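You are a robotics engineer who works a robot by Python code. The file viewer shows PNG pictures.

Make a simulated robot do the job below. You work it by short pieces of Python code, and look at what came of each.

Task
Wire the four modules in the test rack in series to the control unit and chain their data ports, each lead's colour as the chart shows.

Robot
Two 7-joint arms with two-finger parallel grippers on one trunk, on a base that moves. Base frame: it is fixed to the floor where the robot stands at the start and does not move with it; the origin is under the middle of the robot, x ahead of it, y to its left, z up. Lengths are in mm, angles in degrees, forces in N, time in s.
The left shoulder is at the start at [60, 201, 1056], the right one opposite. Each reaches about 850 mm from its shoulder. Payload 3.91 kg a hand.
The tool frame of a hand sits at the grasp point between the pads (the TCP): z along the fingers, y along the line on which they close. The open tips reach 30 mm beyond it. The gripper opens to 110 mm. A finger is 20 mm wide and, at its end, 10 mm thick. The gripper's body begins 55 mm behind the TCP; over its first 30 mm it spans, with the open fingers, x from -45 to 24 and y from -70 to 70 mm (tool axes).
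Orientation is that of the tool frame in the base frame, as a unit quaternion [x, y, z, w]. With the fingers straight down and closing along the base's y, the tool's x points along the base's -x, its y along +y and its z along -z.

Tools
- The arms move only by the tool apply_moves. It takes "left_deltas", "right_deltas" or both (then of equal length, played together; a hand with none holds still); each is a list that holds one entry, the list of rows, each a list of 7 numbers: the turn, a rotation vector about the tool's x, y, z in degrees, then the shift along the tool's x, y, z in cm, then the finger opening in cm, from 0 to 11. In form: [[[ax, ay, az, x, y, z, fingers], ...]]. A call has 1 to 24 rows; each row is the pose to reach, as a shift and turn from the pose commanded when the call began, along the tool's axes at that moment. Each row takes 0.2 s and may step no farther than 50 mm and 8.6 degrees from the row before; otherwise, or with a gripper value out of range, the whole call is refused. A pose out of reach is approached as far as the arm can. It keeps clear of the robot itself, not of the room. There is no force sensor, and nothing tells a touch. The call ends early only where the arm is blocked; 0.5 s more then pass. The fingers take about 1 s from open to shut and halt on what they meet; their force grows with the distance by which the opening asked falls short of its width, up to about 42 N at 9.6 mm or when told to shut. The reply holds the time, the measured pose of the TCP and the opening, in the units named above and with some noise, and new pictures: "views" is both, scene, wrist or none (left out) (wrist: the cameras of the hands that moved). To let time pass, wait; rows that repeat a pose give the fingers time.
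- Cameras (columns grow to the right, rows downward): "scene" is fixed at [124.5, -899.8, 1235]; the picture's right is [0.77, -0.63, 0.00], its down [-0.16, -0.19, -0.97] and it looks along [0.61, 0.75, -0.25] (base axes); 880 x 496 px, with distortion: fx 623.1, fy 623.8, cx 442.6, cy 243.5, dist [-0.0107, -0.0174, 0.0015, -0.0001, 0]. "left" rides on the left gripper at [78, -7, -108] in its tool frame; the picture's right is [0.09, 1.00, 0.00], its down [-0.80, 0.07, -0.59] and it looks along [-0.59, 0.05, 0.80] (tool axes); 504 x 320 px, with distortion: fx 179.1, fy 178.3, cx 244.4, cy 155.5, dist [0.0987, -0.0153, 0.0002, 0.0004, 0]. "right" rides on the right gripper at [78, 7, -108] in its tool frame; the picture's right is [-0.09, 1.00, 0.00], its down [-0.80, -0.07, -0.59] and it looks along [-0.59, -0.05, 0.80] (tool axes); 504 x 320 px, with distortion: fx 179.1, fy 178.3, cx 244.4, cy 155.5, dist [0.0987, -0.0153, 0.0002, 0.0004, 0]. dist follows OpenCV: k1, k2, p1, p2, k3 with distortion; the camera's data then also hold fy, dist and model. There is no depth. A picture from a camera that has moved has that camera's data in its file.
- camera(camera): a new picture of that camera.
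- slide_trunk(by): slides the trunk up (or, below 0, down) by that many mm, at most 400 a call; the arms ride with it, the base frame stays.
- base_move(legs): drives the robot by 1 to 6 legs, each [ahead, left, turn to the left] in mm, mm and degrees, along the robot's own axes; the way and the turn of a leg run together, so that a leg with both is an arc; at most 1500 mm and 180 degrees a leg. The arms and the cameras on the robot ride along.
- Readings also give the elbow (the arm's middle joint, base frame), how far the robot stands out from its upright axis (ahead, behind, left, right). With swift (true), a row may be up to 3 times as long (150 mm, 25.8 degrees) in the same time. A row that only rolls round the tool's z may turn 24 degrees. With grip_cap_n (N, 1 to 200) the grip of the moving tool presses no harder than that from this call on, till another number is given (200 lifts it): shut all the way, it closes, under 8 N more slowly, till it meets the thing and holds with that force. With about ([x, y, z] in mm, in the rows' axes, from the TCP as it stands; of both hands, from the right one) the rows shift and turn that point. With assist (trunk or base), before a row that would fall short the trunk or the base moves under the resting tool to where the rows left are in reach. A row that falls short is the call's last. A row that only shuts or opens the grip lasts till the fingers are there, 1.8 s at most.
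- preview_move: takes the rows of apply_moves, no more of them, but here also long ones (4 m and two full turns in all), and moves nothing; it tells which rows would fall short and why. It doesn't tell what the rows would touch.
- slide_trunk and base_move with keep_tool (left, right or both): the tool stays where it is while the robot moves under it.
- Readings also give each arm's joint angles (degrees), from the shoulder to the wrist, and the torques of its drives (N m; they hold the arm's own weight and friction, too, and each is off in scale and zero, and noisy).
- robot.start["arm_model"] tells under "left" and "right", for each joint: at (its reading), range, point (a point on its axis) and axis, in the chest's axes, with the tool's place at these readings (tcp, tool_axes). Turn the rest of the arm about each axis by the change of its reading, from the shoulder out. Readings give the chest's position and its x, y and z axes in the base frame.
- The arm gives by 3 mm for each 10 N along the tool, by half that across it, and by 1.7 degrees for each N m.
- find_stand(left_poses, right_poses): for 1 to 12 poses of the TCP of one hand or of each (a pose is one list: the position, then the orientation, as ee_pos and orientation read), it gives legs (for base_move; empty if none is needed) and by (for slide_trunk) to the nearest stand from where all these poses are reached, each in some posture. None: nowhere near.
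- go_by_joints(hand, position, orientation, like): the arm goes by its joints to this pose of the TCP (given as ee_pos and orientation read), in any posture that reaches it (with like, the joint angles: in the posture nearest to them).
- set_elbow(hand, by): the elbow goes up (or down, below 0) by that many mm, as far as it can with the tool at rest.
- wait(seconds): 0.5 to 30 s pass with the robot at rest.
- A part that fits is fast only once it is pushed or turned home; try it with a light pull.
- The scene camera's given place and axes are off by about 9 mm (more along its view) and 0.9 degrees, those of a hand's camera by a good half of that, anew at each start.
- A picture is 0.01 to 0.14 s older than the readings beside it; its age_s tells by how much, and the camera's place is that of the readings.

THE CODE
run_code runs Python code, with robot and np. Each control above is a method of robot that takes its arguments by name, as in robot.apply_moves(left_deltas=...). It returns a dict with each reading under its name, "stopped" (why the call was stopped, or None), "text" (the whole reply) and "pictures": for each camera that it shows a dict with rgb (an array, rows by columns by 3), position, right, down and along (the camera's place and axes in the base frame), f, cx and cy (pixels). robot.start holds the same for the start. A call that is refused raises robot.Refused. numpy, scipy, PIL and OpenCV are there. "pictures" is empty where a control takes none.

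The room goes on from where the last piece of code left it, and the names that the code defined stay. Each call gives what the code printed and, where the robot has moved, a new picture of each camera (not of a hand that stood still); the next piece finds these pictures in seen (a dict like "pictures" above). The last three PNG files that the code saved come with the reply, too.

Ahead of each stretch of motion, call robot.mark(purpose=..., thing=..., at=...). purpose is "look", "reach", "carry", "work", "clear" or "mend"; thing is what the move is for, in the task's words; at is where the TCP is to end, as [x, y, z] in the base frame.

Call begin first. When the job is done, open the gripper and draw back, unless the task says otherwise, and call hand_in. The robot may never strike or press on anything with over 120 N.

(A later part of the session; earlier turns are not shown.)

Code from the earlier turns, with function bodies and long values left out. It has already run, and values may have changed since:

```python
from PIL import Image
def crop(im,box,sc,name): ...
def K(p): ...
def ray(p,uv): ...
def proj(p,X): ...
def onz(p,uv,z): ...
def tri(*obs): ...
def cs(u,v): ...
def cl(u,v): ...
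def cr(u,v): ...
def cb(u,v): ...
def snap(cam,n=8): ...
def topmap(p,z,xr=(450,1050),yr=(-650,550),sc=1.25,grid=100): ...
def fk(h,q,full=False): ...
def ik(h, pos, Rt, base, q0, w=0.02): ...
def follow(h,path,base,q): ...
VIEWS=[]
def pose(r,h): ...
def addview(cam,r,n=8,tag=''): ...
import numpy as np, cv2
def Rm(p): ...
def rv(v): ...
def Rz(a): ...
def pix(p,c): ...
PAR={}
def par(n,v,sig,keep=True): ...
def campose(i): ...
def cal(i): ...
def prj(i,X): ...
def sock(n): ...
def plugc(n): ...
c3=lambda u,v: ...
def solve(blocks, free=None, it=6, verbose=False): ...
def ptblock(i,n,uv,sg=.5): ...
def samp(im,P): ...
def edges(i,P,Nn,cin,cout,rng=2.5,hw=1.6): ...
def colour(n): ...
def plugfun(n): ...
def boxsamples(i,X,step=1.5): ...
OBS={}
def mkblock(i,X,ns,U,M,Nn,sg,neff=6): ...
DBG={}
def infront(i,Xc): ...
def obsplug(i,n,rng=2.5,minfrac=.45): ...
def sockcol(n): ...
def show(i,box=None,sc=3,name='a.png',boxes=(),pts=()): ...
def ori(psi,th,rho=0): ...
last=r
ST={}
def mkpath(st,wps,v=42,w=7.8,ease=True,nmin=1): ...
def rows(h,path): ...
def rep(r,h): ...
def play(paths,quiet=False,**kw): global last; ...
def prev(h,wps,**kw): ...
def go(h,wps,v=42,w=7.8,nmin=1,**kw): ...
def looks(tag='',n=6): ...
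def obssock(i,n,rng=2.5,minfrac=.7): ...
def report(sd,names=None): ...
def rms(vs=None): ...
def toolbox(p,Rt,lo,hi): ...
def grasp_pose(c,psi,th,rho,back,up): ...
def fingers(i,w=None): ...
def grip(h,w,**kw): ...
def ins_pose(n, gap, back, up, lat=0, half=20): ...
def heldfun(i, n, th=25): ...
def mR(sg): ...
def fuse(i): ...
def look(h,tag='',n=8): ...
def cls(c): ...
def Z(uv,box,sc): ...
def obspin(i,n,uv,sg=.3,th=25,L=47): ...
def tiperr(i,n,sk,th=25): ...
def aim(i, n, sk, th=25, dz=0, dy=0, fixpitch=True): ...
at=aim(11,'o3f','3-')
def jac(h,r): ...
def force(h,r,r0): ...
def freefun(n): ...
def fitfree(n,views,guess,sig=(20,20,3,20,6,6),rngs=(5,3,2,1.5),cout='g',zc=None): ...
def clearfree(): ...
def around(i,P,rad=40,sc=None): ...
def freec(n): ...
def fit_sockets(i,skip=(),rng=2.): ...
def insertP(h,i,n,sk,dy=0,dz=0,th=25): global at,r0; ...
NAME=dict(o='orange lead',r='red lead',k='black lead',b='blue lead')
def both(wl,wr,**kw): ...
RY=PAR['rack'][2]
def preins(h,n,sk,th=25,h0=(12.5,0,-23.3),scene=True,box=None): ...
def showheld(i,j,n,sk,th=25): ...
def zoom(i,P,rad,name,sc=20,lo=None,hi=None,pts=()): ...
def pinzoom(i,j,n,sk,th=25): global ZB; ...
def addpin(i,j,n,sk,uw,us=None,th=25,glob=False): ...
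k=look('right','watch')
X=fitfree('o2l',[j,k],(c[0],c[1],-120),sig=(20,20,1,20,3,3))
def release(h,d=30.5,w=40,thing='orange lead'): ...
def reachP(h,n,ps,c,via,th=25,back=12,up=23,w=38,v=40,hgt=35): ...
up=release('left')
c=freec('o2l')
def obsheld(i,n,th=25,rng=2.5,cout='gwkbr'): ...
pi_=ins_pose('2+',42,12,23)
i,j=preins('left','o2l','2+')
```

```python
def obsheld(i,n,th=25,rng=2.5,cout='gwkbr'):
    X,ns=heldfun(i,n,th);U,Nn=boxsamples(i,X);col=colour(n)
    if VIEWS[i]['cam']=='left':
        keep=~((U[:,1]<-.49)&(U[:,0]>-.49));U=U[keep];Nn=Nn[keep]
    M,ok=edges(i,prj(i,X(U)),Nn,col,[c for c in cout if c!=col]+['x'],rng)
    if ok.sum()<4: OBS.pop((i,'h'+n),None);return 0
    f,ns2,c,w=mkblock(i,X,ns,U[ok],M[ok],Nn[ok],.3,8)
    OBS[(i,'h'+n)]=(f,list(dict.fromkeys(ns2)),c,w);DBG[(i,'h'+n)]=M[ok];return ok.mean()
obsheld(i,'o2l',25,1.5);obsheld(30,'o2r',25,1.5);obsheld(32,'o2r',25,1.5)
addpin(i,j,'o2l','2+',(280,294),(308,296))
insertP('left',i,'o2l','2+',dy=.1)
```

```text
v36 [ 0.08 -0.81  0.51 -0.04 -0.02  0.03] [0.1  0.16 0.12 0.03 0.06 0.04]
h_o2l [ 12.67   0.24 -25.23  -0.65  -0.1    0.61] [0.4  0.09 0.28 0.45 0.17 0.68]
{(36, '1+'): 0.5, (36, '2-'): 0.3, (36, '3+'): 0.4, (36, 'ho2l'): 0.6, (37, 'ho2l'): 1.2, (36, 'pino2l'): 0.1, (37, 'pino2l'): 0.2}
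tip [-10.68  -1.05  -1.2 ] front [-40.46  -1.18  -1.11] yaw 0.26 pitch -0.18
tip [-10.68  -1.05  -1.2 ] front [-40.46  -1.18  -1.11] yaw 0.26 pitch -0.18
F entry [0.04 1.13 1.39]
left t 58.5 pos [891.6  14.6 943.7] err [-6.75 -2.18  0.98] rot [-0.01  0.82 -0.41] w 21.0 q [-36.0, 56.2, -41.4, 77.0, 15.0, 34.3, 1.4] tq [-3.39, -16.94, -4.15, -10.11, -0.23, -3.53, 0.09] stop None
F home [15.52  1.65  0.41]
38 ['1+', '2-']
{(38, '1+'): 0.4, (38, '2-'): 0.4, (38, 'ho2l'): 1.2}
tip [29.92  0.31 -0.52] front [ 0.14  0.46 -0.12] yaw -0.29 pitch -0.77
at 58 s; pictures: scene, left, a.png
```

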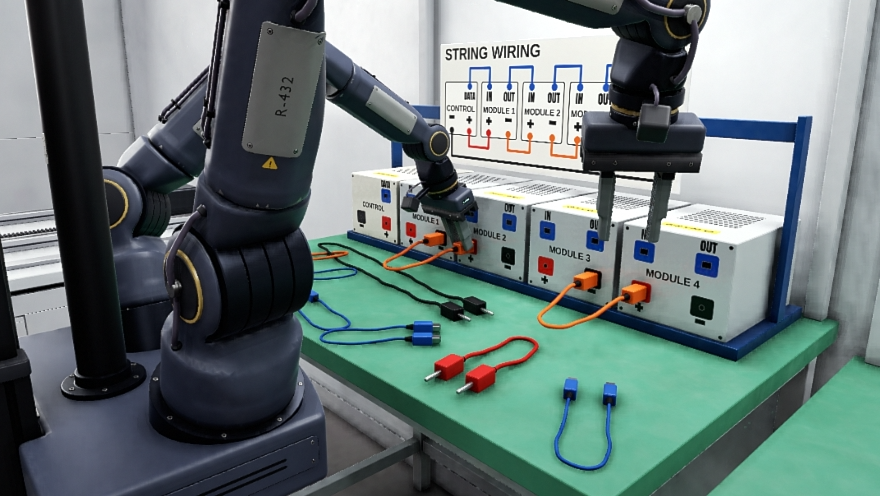

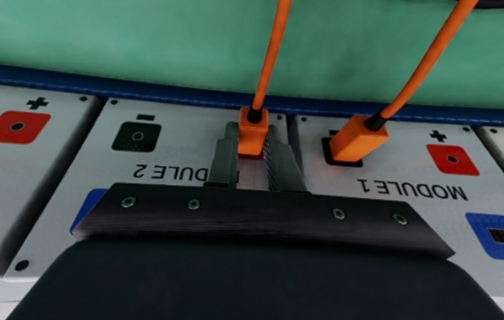

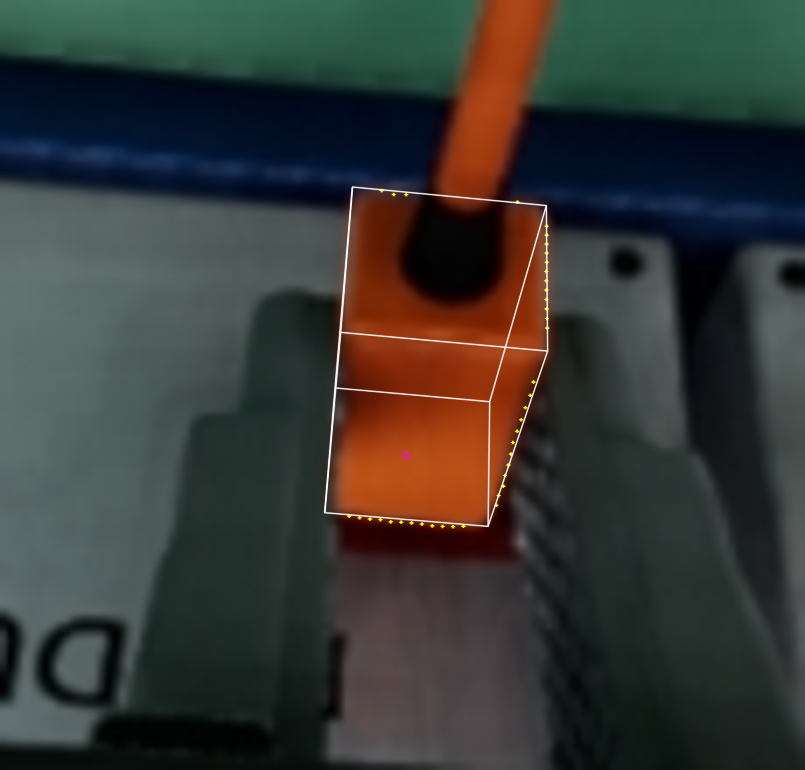

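```python
j=looks(n=10);k=look('right','watch')
for n in('b4l','b4r','b3l','b3r'): obsplug(k,n,2,.4)
solve([b for kk,b in OBS.items() if kk[0]==k],free=['v%d'%k])
Xs=[]
for n,uv in(('rl',(449,366)),('rr',(481,378))):
    c=onz(cal(j),uv,865);Xs.append(fitfree(n,[j,k],(c[0],c[1],180),sig=(20,20,1,20,3,3)))
show(j,(410,320,570,410),6,'a.png',Xs);clearfree()
Image.fromarray(topmap(cal(j),858)).save('b.png')
ps=PAR['f_rr'][3]-360;g=grasp_pose(freec('rr'),ps,25,0,12,23)
prev('left',[(860,0,1000,4,25,0,40),(720,-220,1050,-100,25,0,40),(*(g+[20,0,45]),ps,25,0,38),(*g,ps,25,0,38)])
prev('left',[(860,0,1000,4,25,0,40),(*ins_pose('C+',-5,12,23),4,25,0,38),(*ins_pose('C-',-5,12,23),4,25,0,38)])
base=(258,-131.5,3.4,1056.5)
follow('left',[((860,0,1000),4,25),((720,-220,1050),-100,25),(g,ps,25),((640,-300,1210),ps+20,25),((680,0,1210),-60,25),(ins_pose('C+',0,12,23),4,25),(ins_pose('C-',0,12,23),4,25)],base,last['left_joint angles'])
```

```text
rl [ 614.19 -300.37    9.63  195.93    1.58    0.82] [0.27 0.44 0.34 1.24 0.98 1.95] [1.2, 1.5]
rr [ 625.45 -351.13    9.57  195.85    1.12   -0.32] [0.27 0.38 0.34 1.1  0.98 1.96] [1.2, 1.3]
27 rows: every row is in reach
13 rows: every row is in reach
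left (720, -220, 1050) -100 25 q [-35.05  43.59  -1.87  76.65   9.05  62.4  -73.09] err 0 elbow [ 497.73   43.18 1332.77]
left [ 636.99 -347.85  887.73] -164.1471032072391 25 q [ -40.79   76.87   10.91   55.57   -2.68   74.92 -116.  ] err 0 elbow [ 564.14  -87.06 1202.89]
left (640, -300, 1210) -144.1471032072391 25 q [-45.57  54.45  10.71  35.52   4.67 107.83 -89.88] err 0 elbow [ 503.94  -31.88 1308.89]
left (680, 0, 1210) -60 25 q [-31.26   7.95 -10.75  86.37  -0.01  74.76 -44.56] err 0 elbow [ 339.21  167.76 1379.46]
left [872.5  293.82 941.72] 4 25 q [  1.7   44.85 -27.42  70.43  13.92  37.98 -29.27] err 0 elbow [ 537.48  176.26 1279.6 ]
left [865.2  393.56 941.71] 4 25 q [ 15.37  48.04 -23.79  56.51  16.85  46.77 -38.86] err 0 elbow [ 538.58  227.69 1246.34]
at 58 s; pictures: scene, a.png, b.png
```

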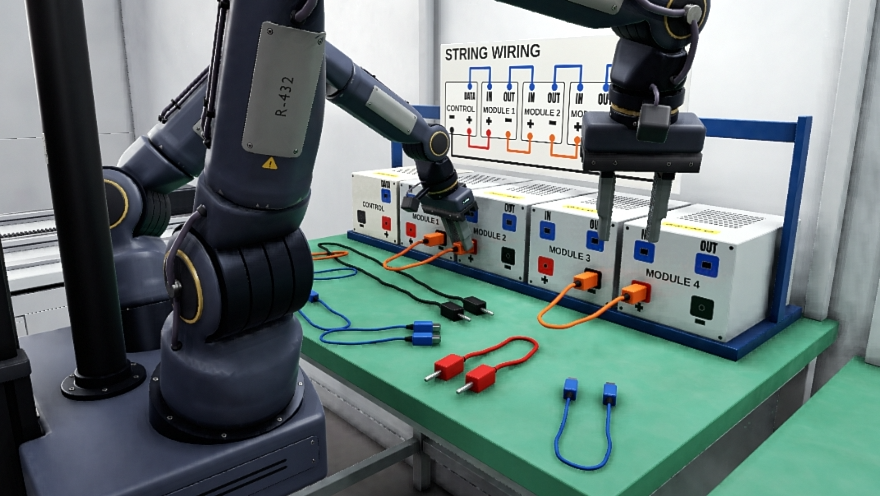

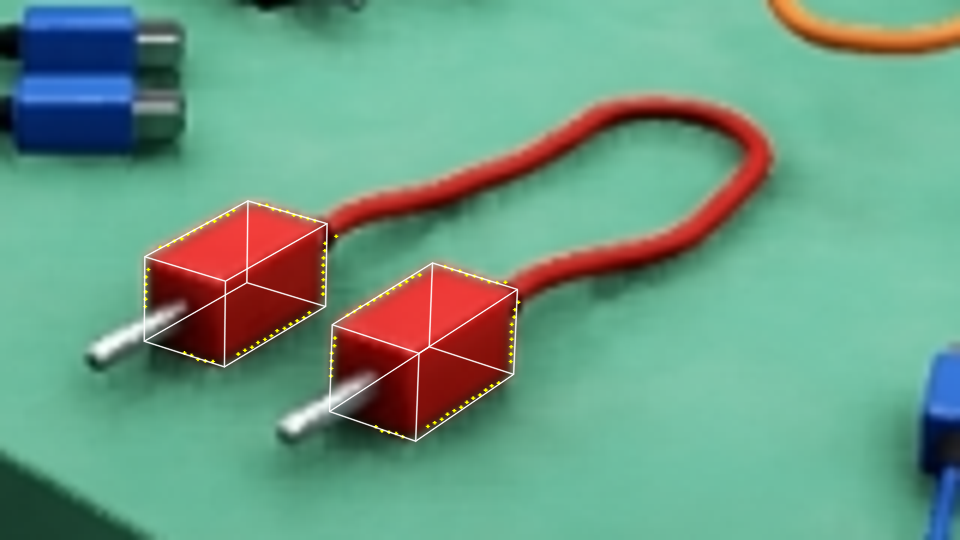

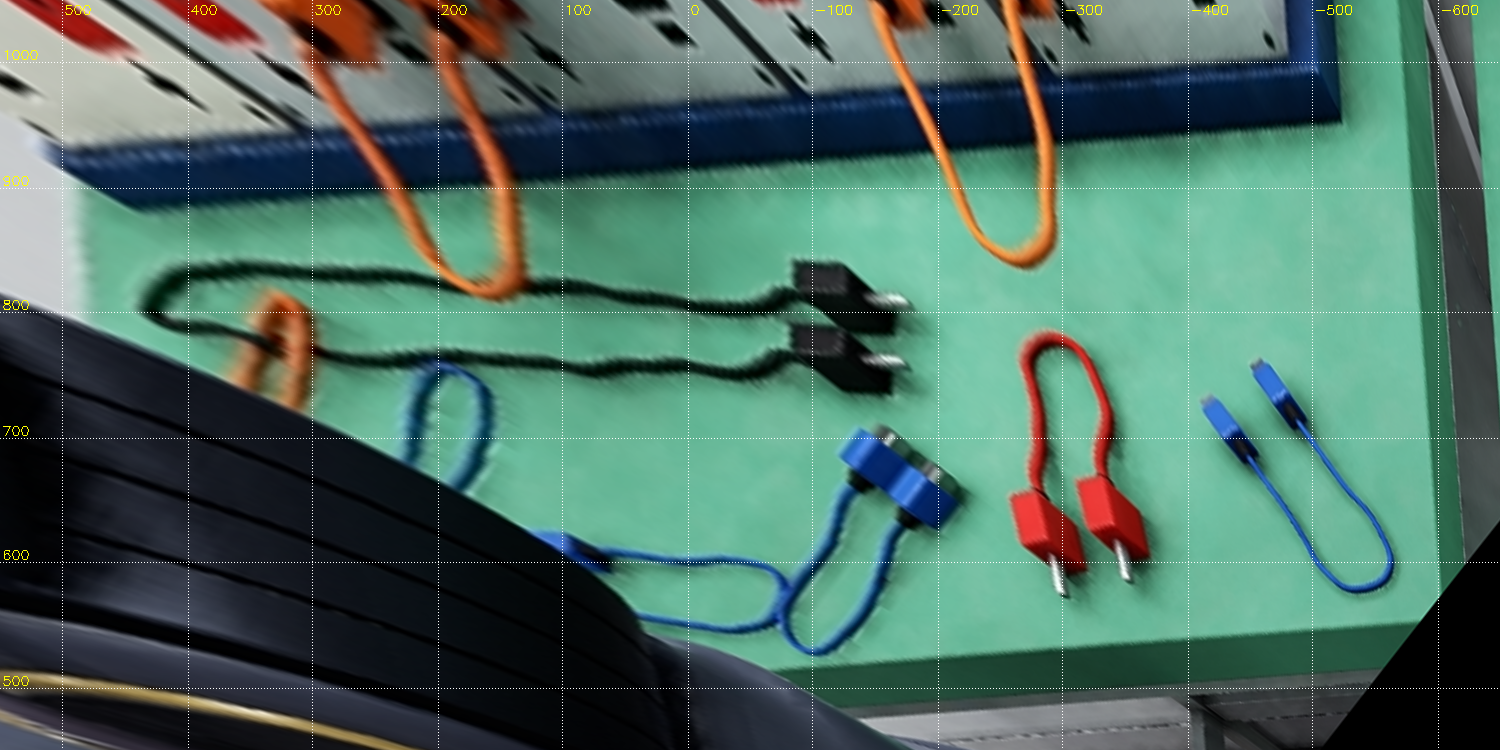

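```python
up=release('left')
c=freec('rr');c[2]=PAR['table'][0]+10-.5
reachP('left','rr',PAR['f_rr'][3]-360,c,[up,(810,-60,1020,-25,25,0,40),(715,-250,1020,-115,25,0,38)],hgt=45)
```

```text
left t 66.0 pos [ 636.3 -348.   887.4] err [-0.69 -0.15 -0.26] rot [ 0.31  0.11 -0.03] w 38.7 q [-40.5, 76.1, 11.7, 56.8, -3.5, 74.7, -115.3] tq [-4.58, -20.1, 2.57, -5.14, 0.37, 0.25, -0.02] stop None
at 66 s; pictures: scene, left, a.png
```

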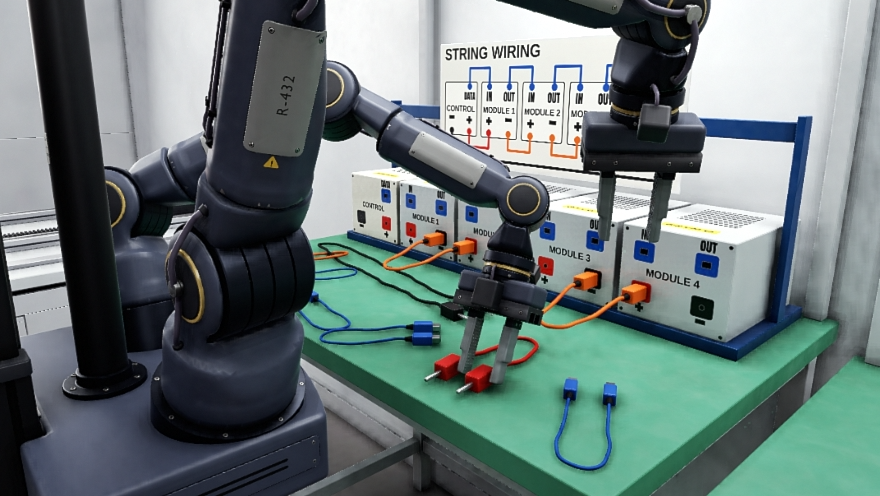

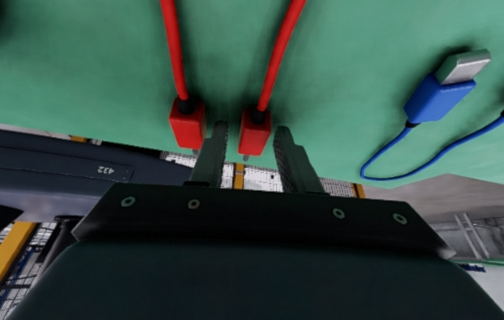

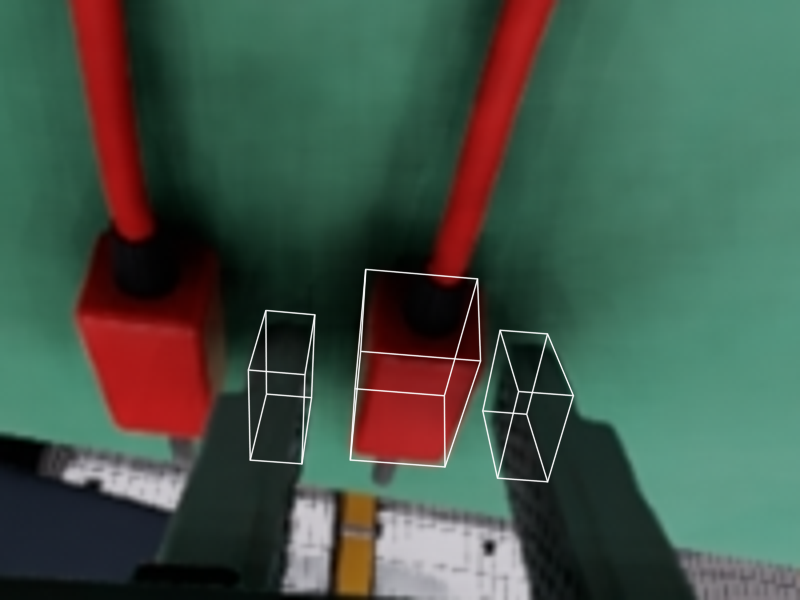

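```python
grip('left',0)
robot.mark(purpose='carry',thing='red lead',at=[float(x) for x in ins_pose('C+',0,12,23)])
go('left',[(640,-338,980,-162,25,0,0),(660,-305,1150,-150,25,0,0)],v=36)
j=looks();k=look('right');show(j,(380,100,640,420),3,'a.png');show(k,(200,0,504,200),4,'b.png')
```

```text
left t 66.8 pos [ 636.5 -348.   887.7] err [-0.49 -0.15  0.04] rot [ 0.24 -0.37 -0.12] w 20.7 q [-40.4, 75.8, 11.7, 57.3, -3.6, 74.1, -115.4] tq [-4.93, -19.37, 2.61, -4.91, 0.36, 0.21, 0.07] stop None
left t 69.0 pos [ 659.7 -303.4 1150.8] err [-0.3  1.6  0.8] rot [ 0.15 -0.08  0.02] w 20.7 q [-42.8, 57.6, 12.1, 40.0, 1.8, 103.3, -98.3] tq [-4.43, -18.09, 2.08, -5.52, 0.52, -0.01, 0.07] stop None
at 69 s; pictures: scene, left, a.png, b.png
```

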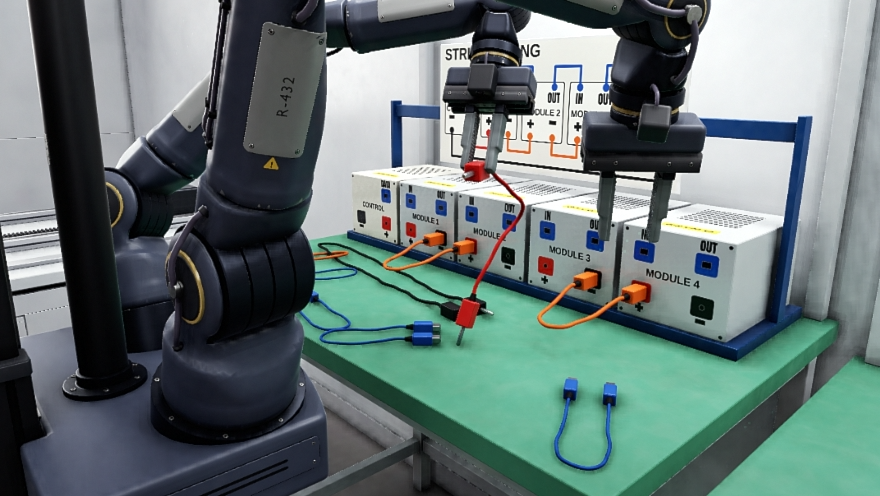

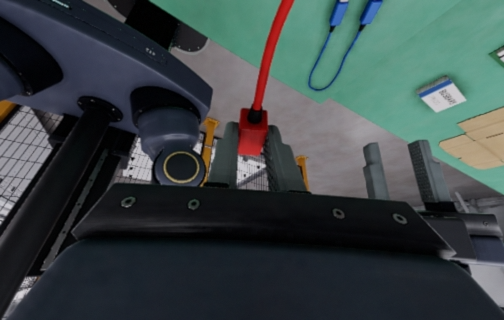

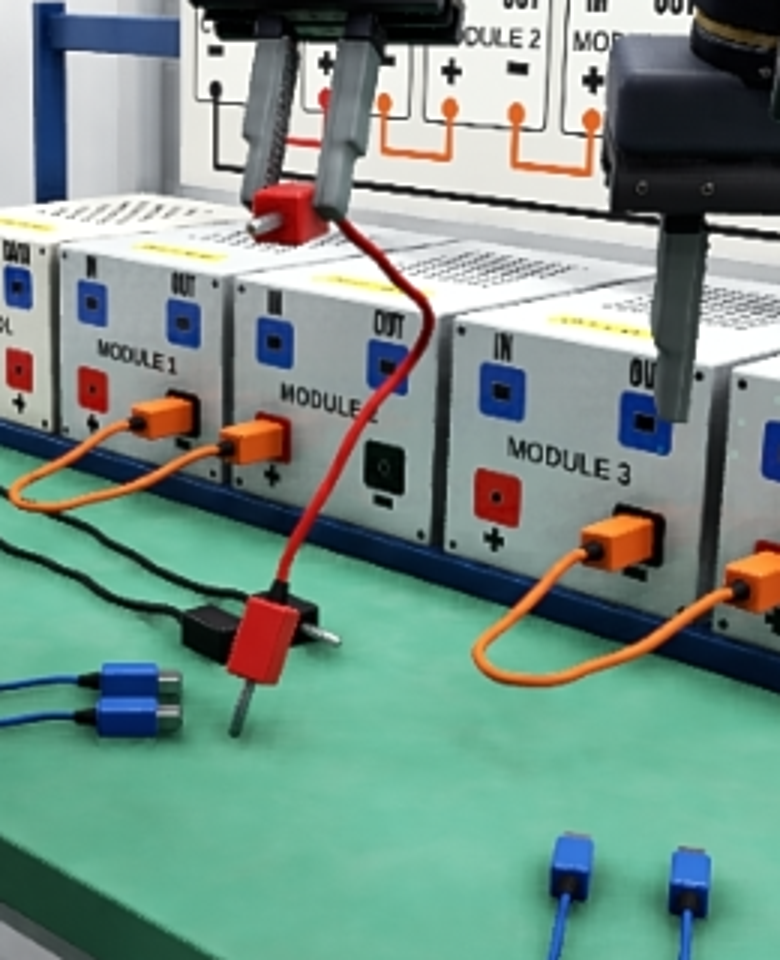

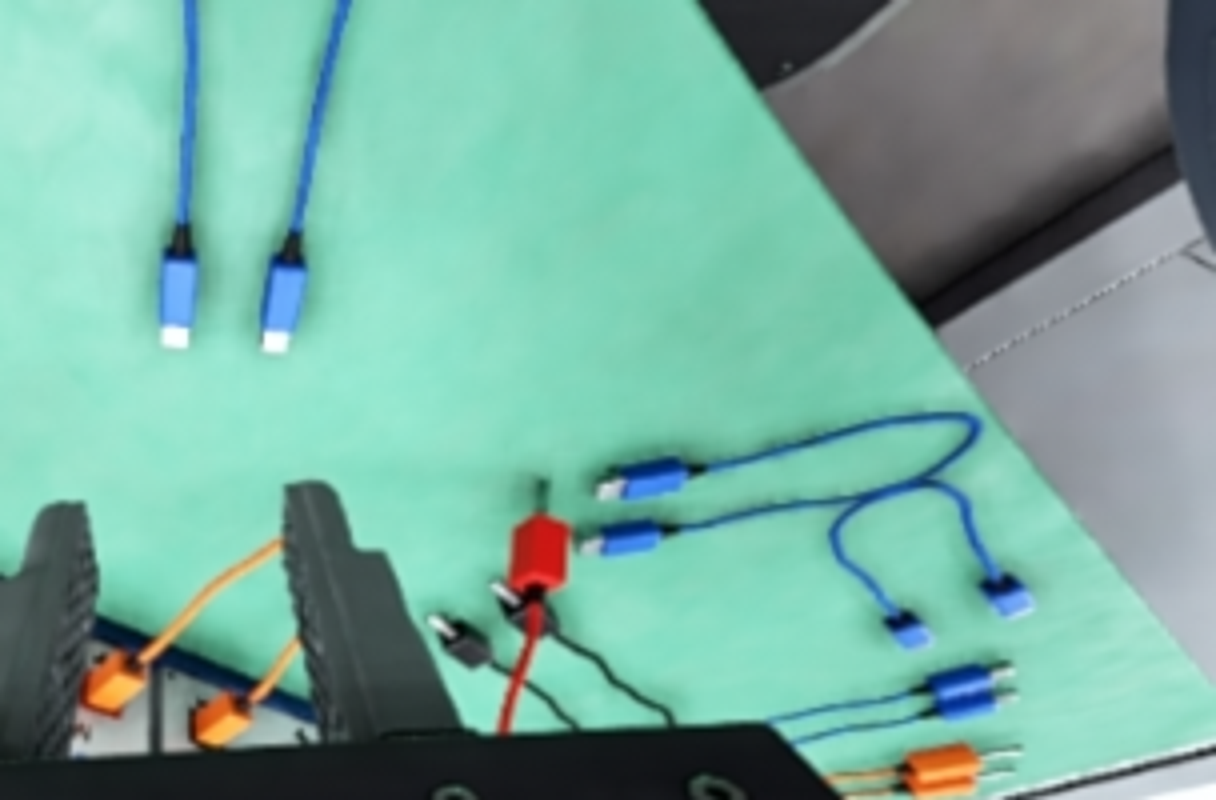

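```python
go('left',[(668,-285,1195,-143,25,0,0),(705,-170,1200,-112,25,0,0),(732,-55,1180,-90,25,0,0),(736,-48,1100,-88,25,0,0),(745,-35,1050,-80,25,0,0)],v=30,w=6)
j=looks();k=look('right');show(j,(290,130,550,380),3.6,'a.png');show(k,(250,60,504,200),5,'b.png')
```

```text
left t 73.0 pos [ 744.9  -35.4 1050.9] err [-0.1 -0.4  0.9] rot [ 0.23  0.19 -0.23] w 20.7 q [-19.5, 28.0, -7.1, 89.9, 8.4, 59.0, -75.0] tq [-4.87, -12.51, 2.13, -5.65, 0.3, -0.11, 0.05] stop None
at 74 s; pictures: scene, left, a.png, b.png
```

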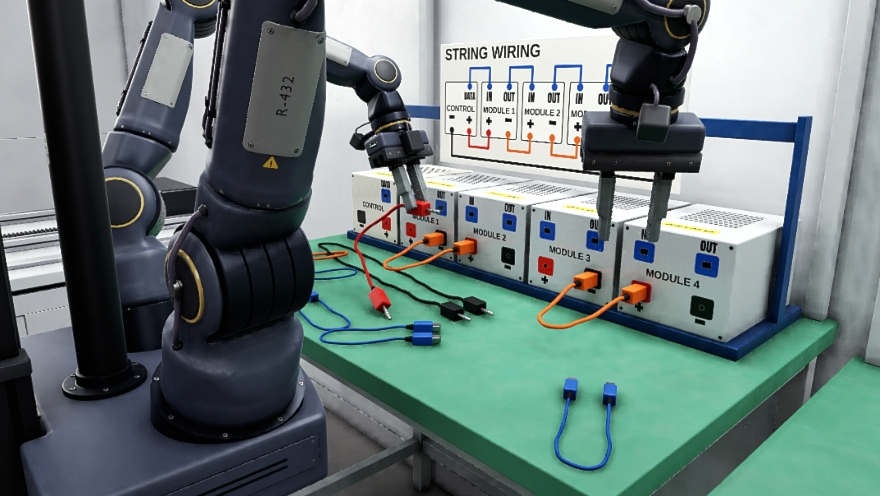

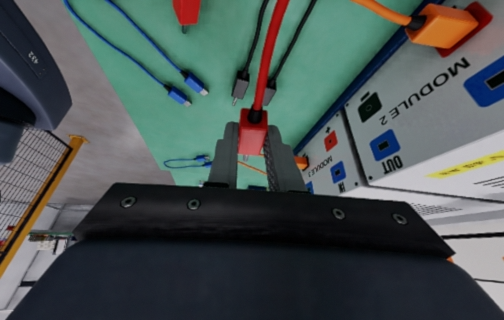

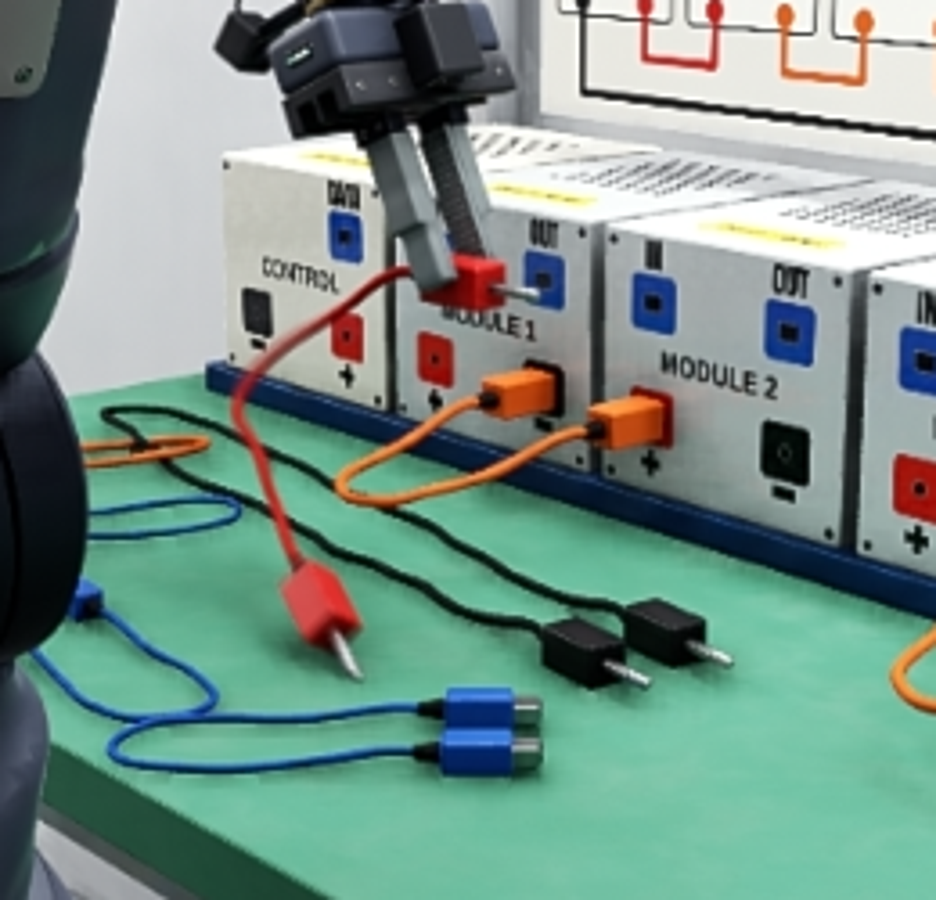

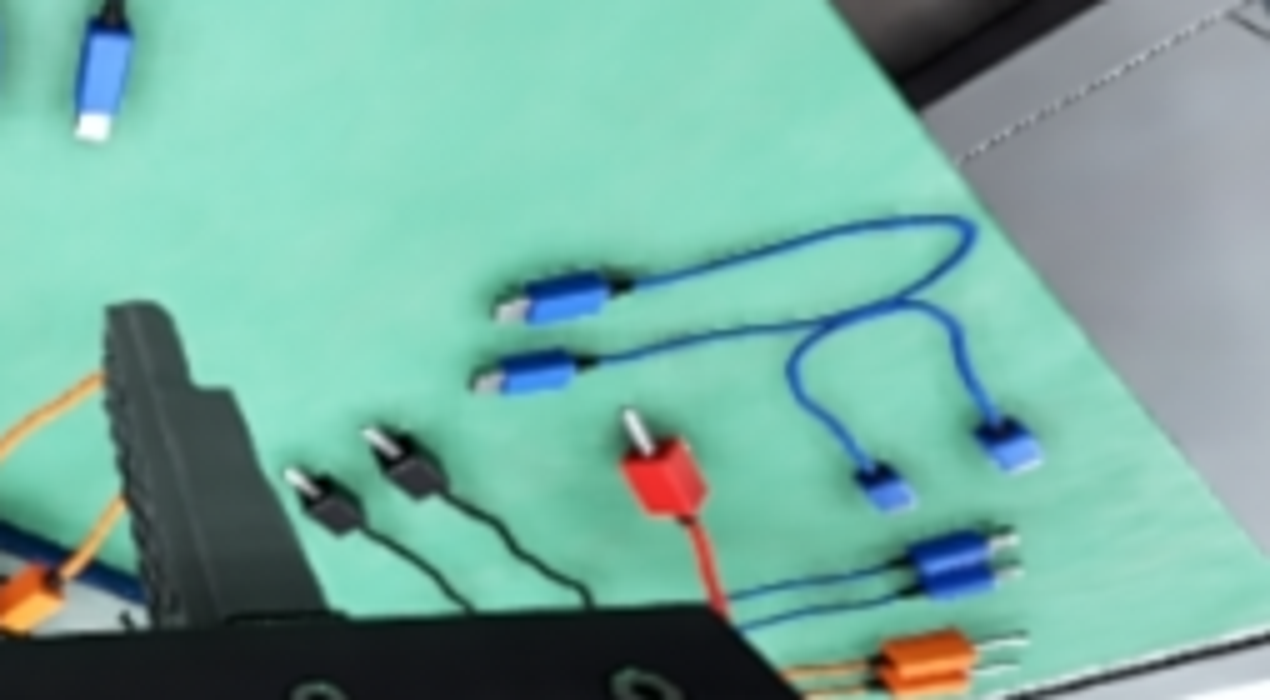

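```python
pi_=ins_pose('C+',42,12,23)+[0,.5,0]
go('left',[(775,40,1025,-50,25,0,0),(800,185,990,-14,25,0,0),(*pi_,RY+.3,25,0,0)],v=34,w=6.5)
i,j=preins('left','rr','C+');pinzoom(i,j,'rr','C+')
```

```text
left t 77.5 pos [829.3 291.6 941.7] err [-1.31  0.34 -0.02] rot [ 0.31  0.05 -0.05] w 20.7 q [-1.2, 38.4, -30.7, 82.5, 16.1, 32.6, -33.2] tq [-5.69, -15.71, -0.29, -5.48, 0.05, -0.58, 0.09] stop None
46 47 ['C-', '1+']
v46 [ 0.66 -0.36  1.07 -0.03 -0.02  0.01] [0.17 0.15 0.15 0.05 0.06 0.05]
h_rr [ 12.53  -0.05 -24.27   0.5   -1.13   0.47] [0.44 0.18 0.36 1.28 0.58 0.77]
{(46, 'C-'): 0.4, (46, '1+'): 0.6, (46, 'hrr'): 0.4, (47, 'hrr'): 1.1}
tip [-12.05  -0.06   0.05] front [-41.82   0.36  -0.19] yaw -0.81 pitch 0.47
(332, 201, 396, 252) 12.5
  mark [298. 302.]
  mark [275. 420.]
  mark [305. 305.]
  mark [408. 287.]
at 77 s; pictures: scene, left, a.png, b.png, c.png
```

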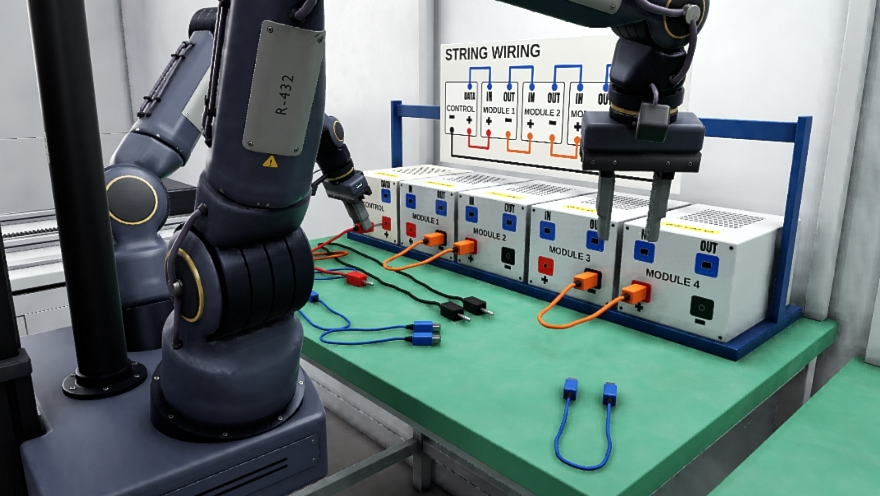

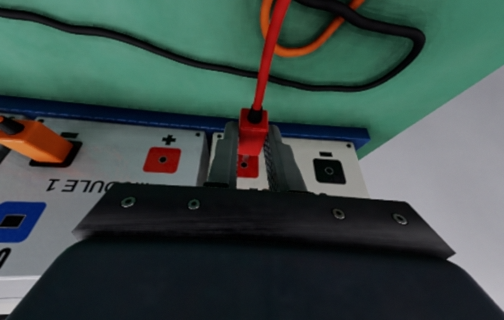

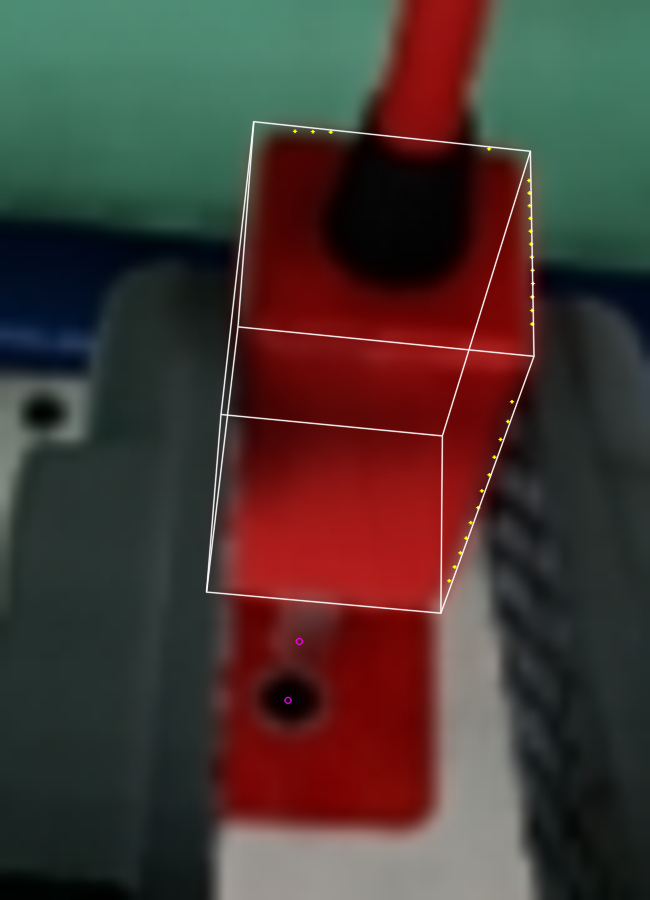

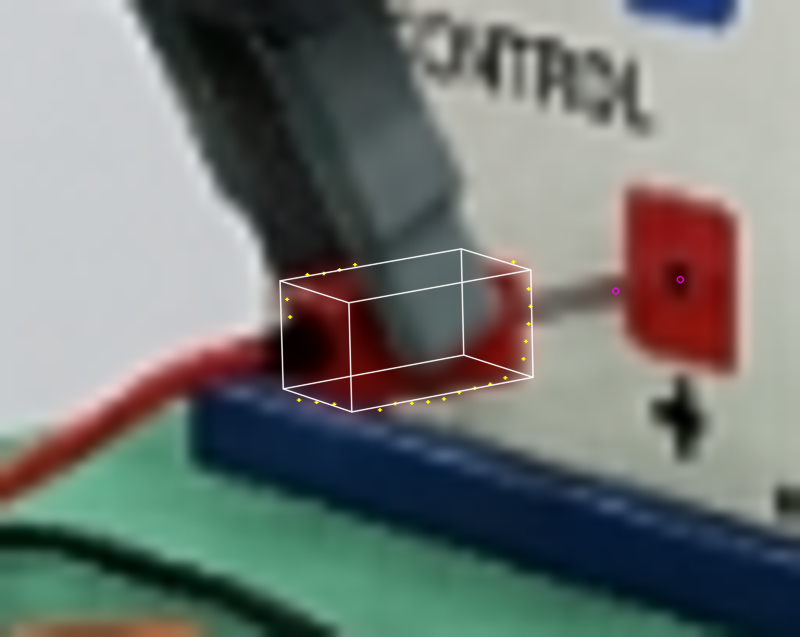

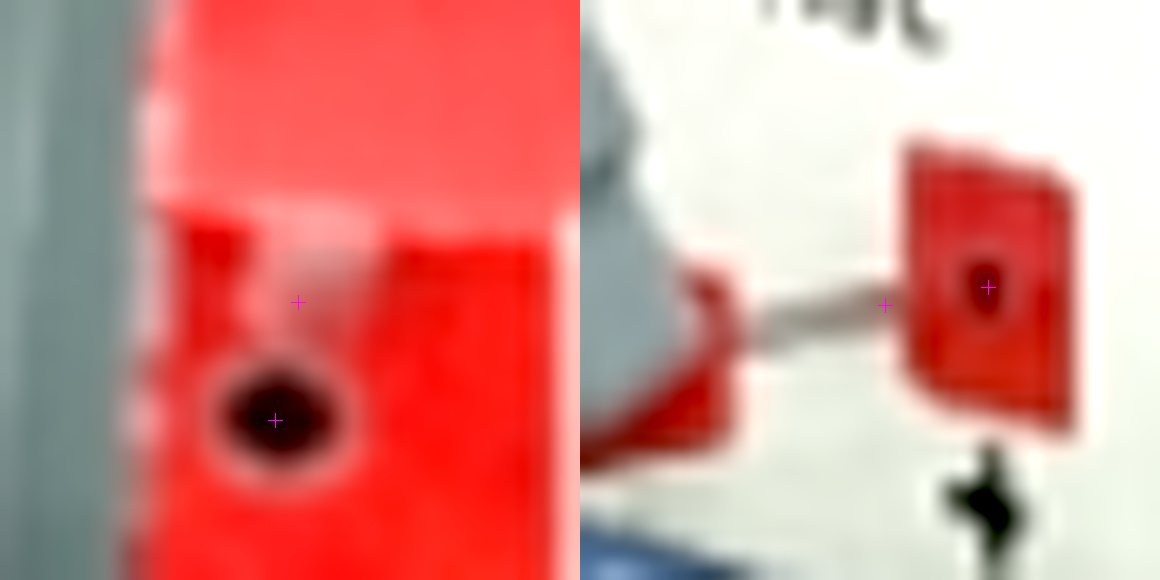

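```python
addpin(i,j,'rr','C+',(307,298),(305,303))
insertP('left',i,'rr','C+',dy=.15)
j=looks(n=10);k=look('right','watch')
for n in('b4l','b4r','b3l','b3r'): obsplug(k,n,2,.4)
solve([b for kk,b in OBS.items() if kk[0]==k],free=['v%d'%k])
show(j,(300,210,460,320),6,'b.png');show(k,(330,110,470,200),7,'c.png')
```

```text
v46 [ 0.66 -0.36  1.08 -0.03 -0.02  0.01] [0.17 0.15 0.15 0.05 0.06 0.05]
h_rr [ 12.51   0.05 -24.34   0.29  -0.7    0.64] [0.42 0.12 0.32 0.46 0.19 0.71]
{(46, 'C-'): 0.4, (46, '1+'): 0.6, (46, 'hrr'): 0.6, (47, 'hrr'): 1.1, (46, 'pinrr'): 0.2, (47, 'pinrr'): 0.3}
tip [-12.06   0.4   -0.19] front [-41.84   0.6   -0.32] yaw -0.38 pitch 0.26
tip [-12.06   0.4   -0.19] front [-41.84   0.6   -0.32] yaw -0.38 pitch 0.26
F entry [-0.61 -2.02  1.88]
left t 79.8 pos [872.9 294.9 941.5] err [-6.8   0.72 -0.68] rot [-0.13  1.08 -0.29] w 20.8 q [-0.7, 45.8, -32.1, 69.8, 18.4, 39.7, -31.2] tq [-9.02, -17.21, 1.95, -11.26, 1.14, -3.66, 0.07] stop None
F home [18.49  0.9   0.1 ]
48 ['C-', '1+']
{(48, 'C-'): 0.3, (48, '1+'): 0.5, (48, 'hrr'): 0.9}
tip [30.13 -0.18 -0.09] front [0.35 0.03 0.15] yaw -0.4 pitch -0.46
at 80 s; pictures: scene, left, a.png, b.png, c.png
```

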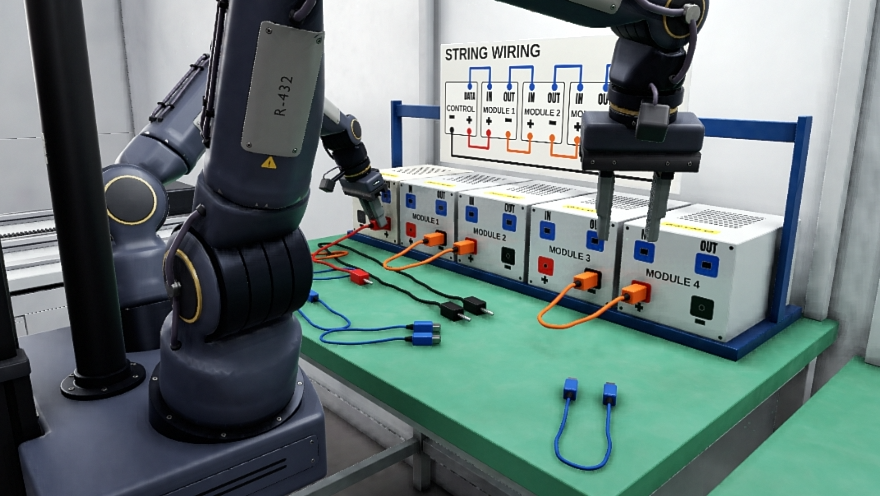

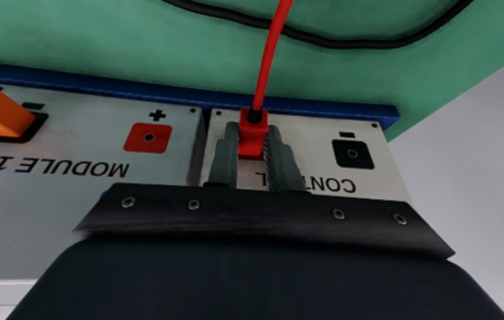

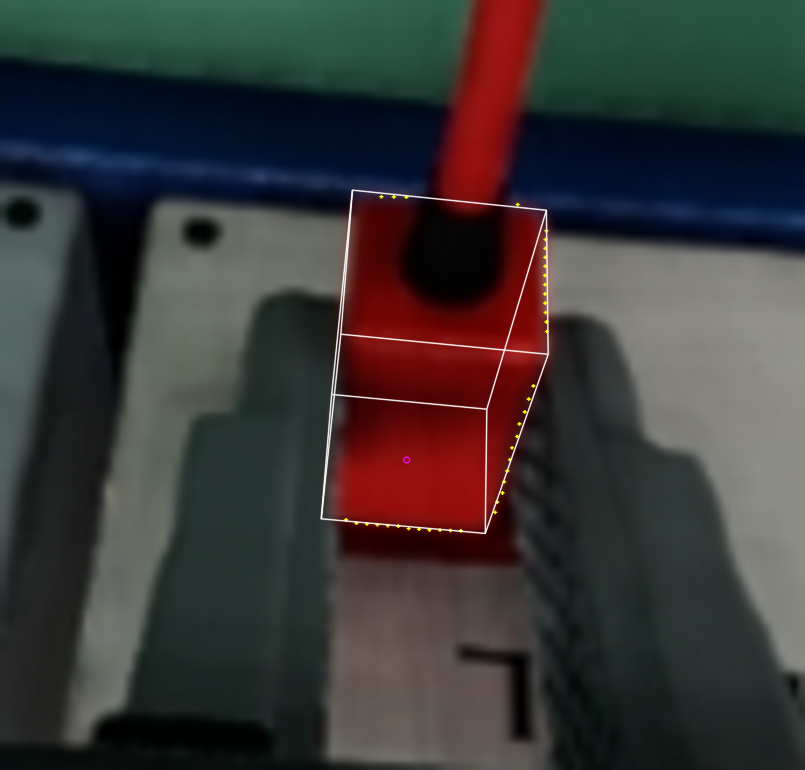

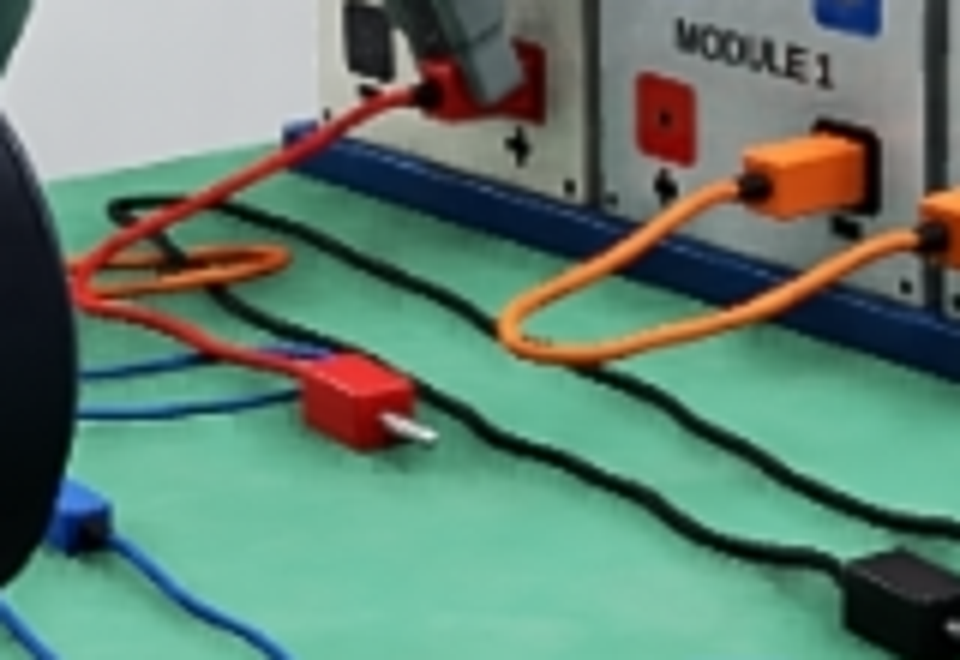

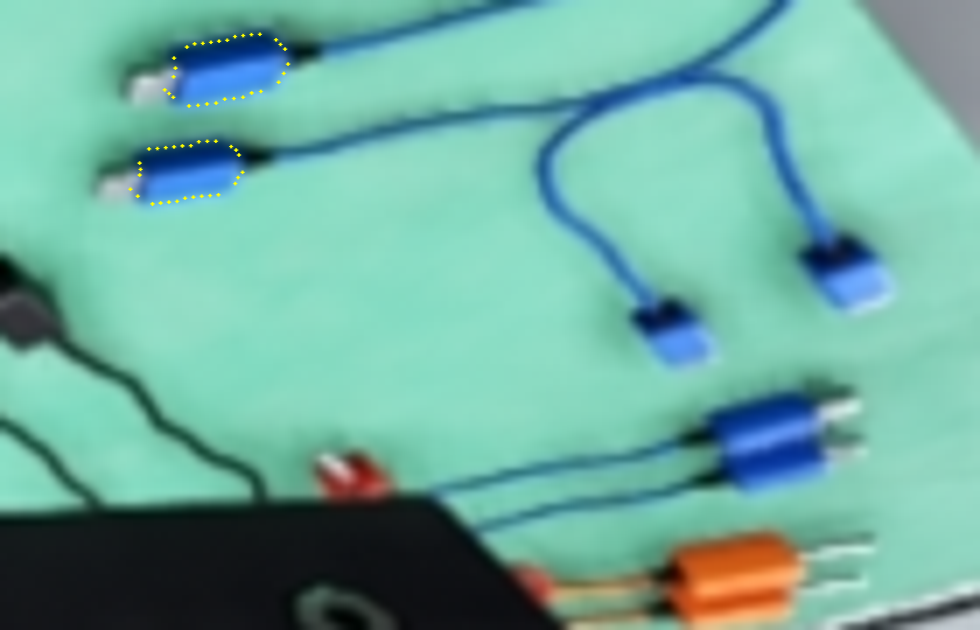

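```python
c=onz(cal(j),(359.5,276.5),865);print(c)
X=fitfree('rl',[j],(c[0],c[1],-90),sig=(20,20,.5,20,2,2));show(j,*around(j,X(np.zeros((1,3))),35),'b.png',[X]);clearfree()
def above(h,n,ps,c,via,th=25,back=12,up=23,w=36,v=40,hgt=40,rho=0):
    g=grasp_pose(c,ps,th,rho,back,up);pre=g-hgt*ori(ps,th,rho)[:,2]
    robot.mark(purpose='reach',thing=NAME[n[0]],at=[float(x) for x in g])
    go(h,list(via)+[(*pre,ps,th,rho,w)],v=v)
    i=look(h,'above '+n);return i
up=release('left',thing='red lead')
i=above('left','rl',PAR['f_rl'][3],freec('rl'),[up,(785,220,1005,-40,25,0,38)])
v=PAR['f_rl'];X=fitfree('rl',[i,j],(v[0],v[1],v[3]),sig=(20,20,1,20,3,3))
show(i,(130,20,380,190),4,'a.png',[X]+fingers(i));clearfree()
```

```text
[727.21 121.67 865.  ]
rl [726.73 122.58  10.02 -92.64  -0.81   0.48] [0.94 1.68 0.5  1.75 1.15 1.73] [0.7]
left t 84.6 pos [727.8 153.2 923.8] err [-0.26  1.74 -0.63] rot [-0.    0.07 -0.03] w 36.5 q [10.2, 34.7, -6.2, 90.2, 8.6, 59.3, -115.7] tq [-4.56, -14.83, 2.1, -4.32, 0.35, 0.12, 0.04] stop None
rl [726.1  123.61  10.05 -90.71  -3.01   1.38] [0.22 0.48 0.27 0.67 1.19 1.3 ] [0.7, 1.3]
at 85 s; pictures: scene, left, b.png, a.png
```

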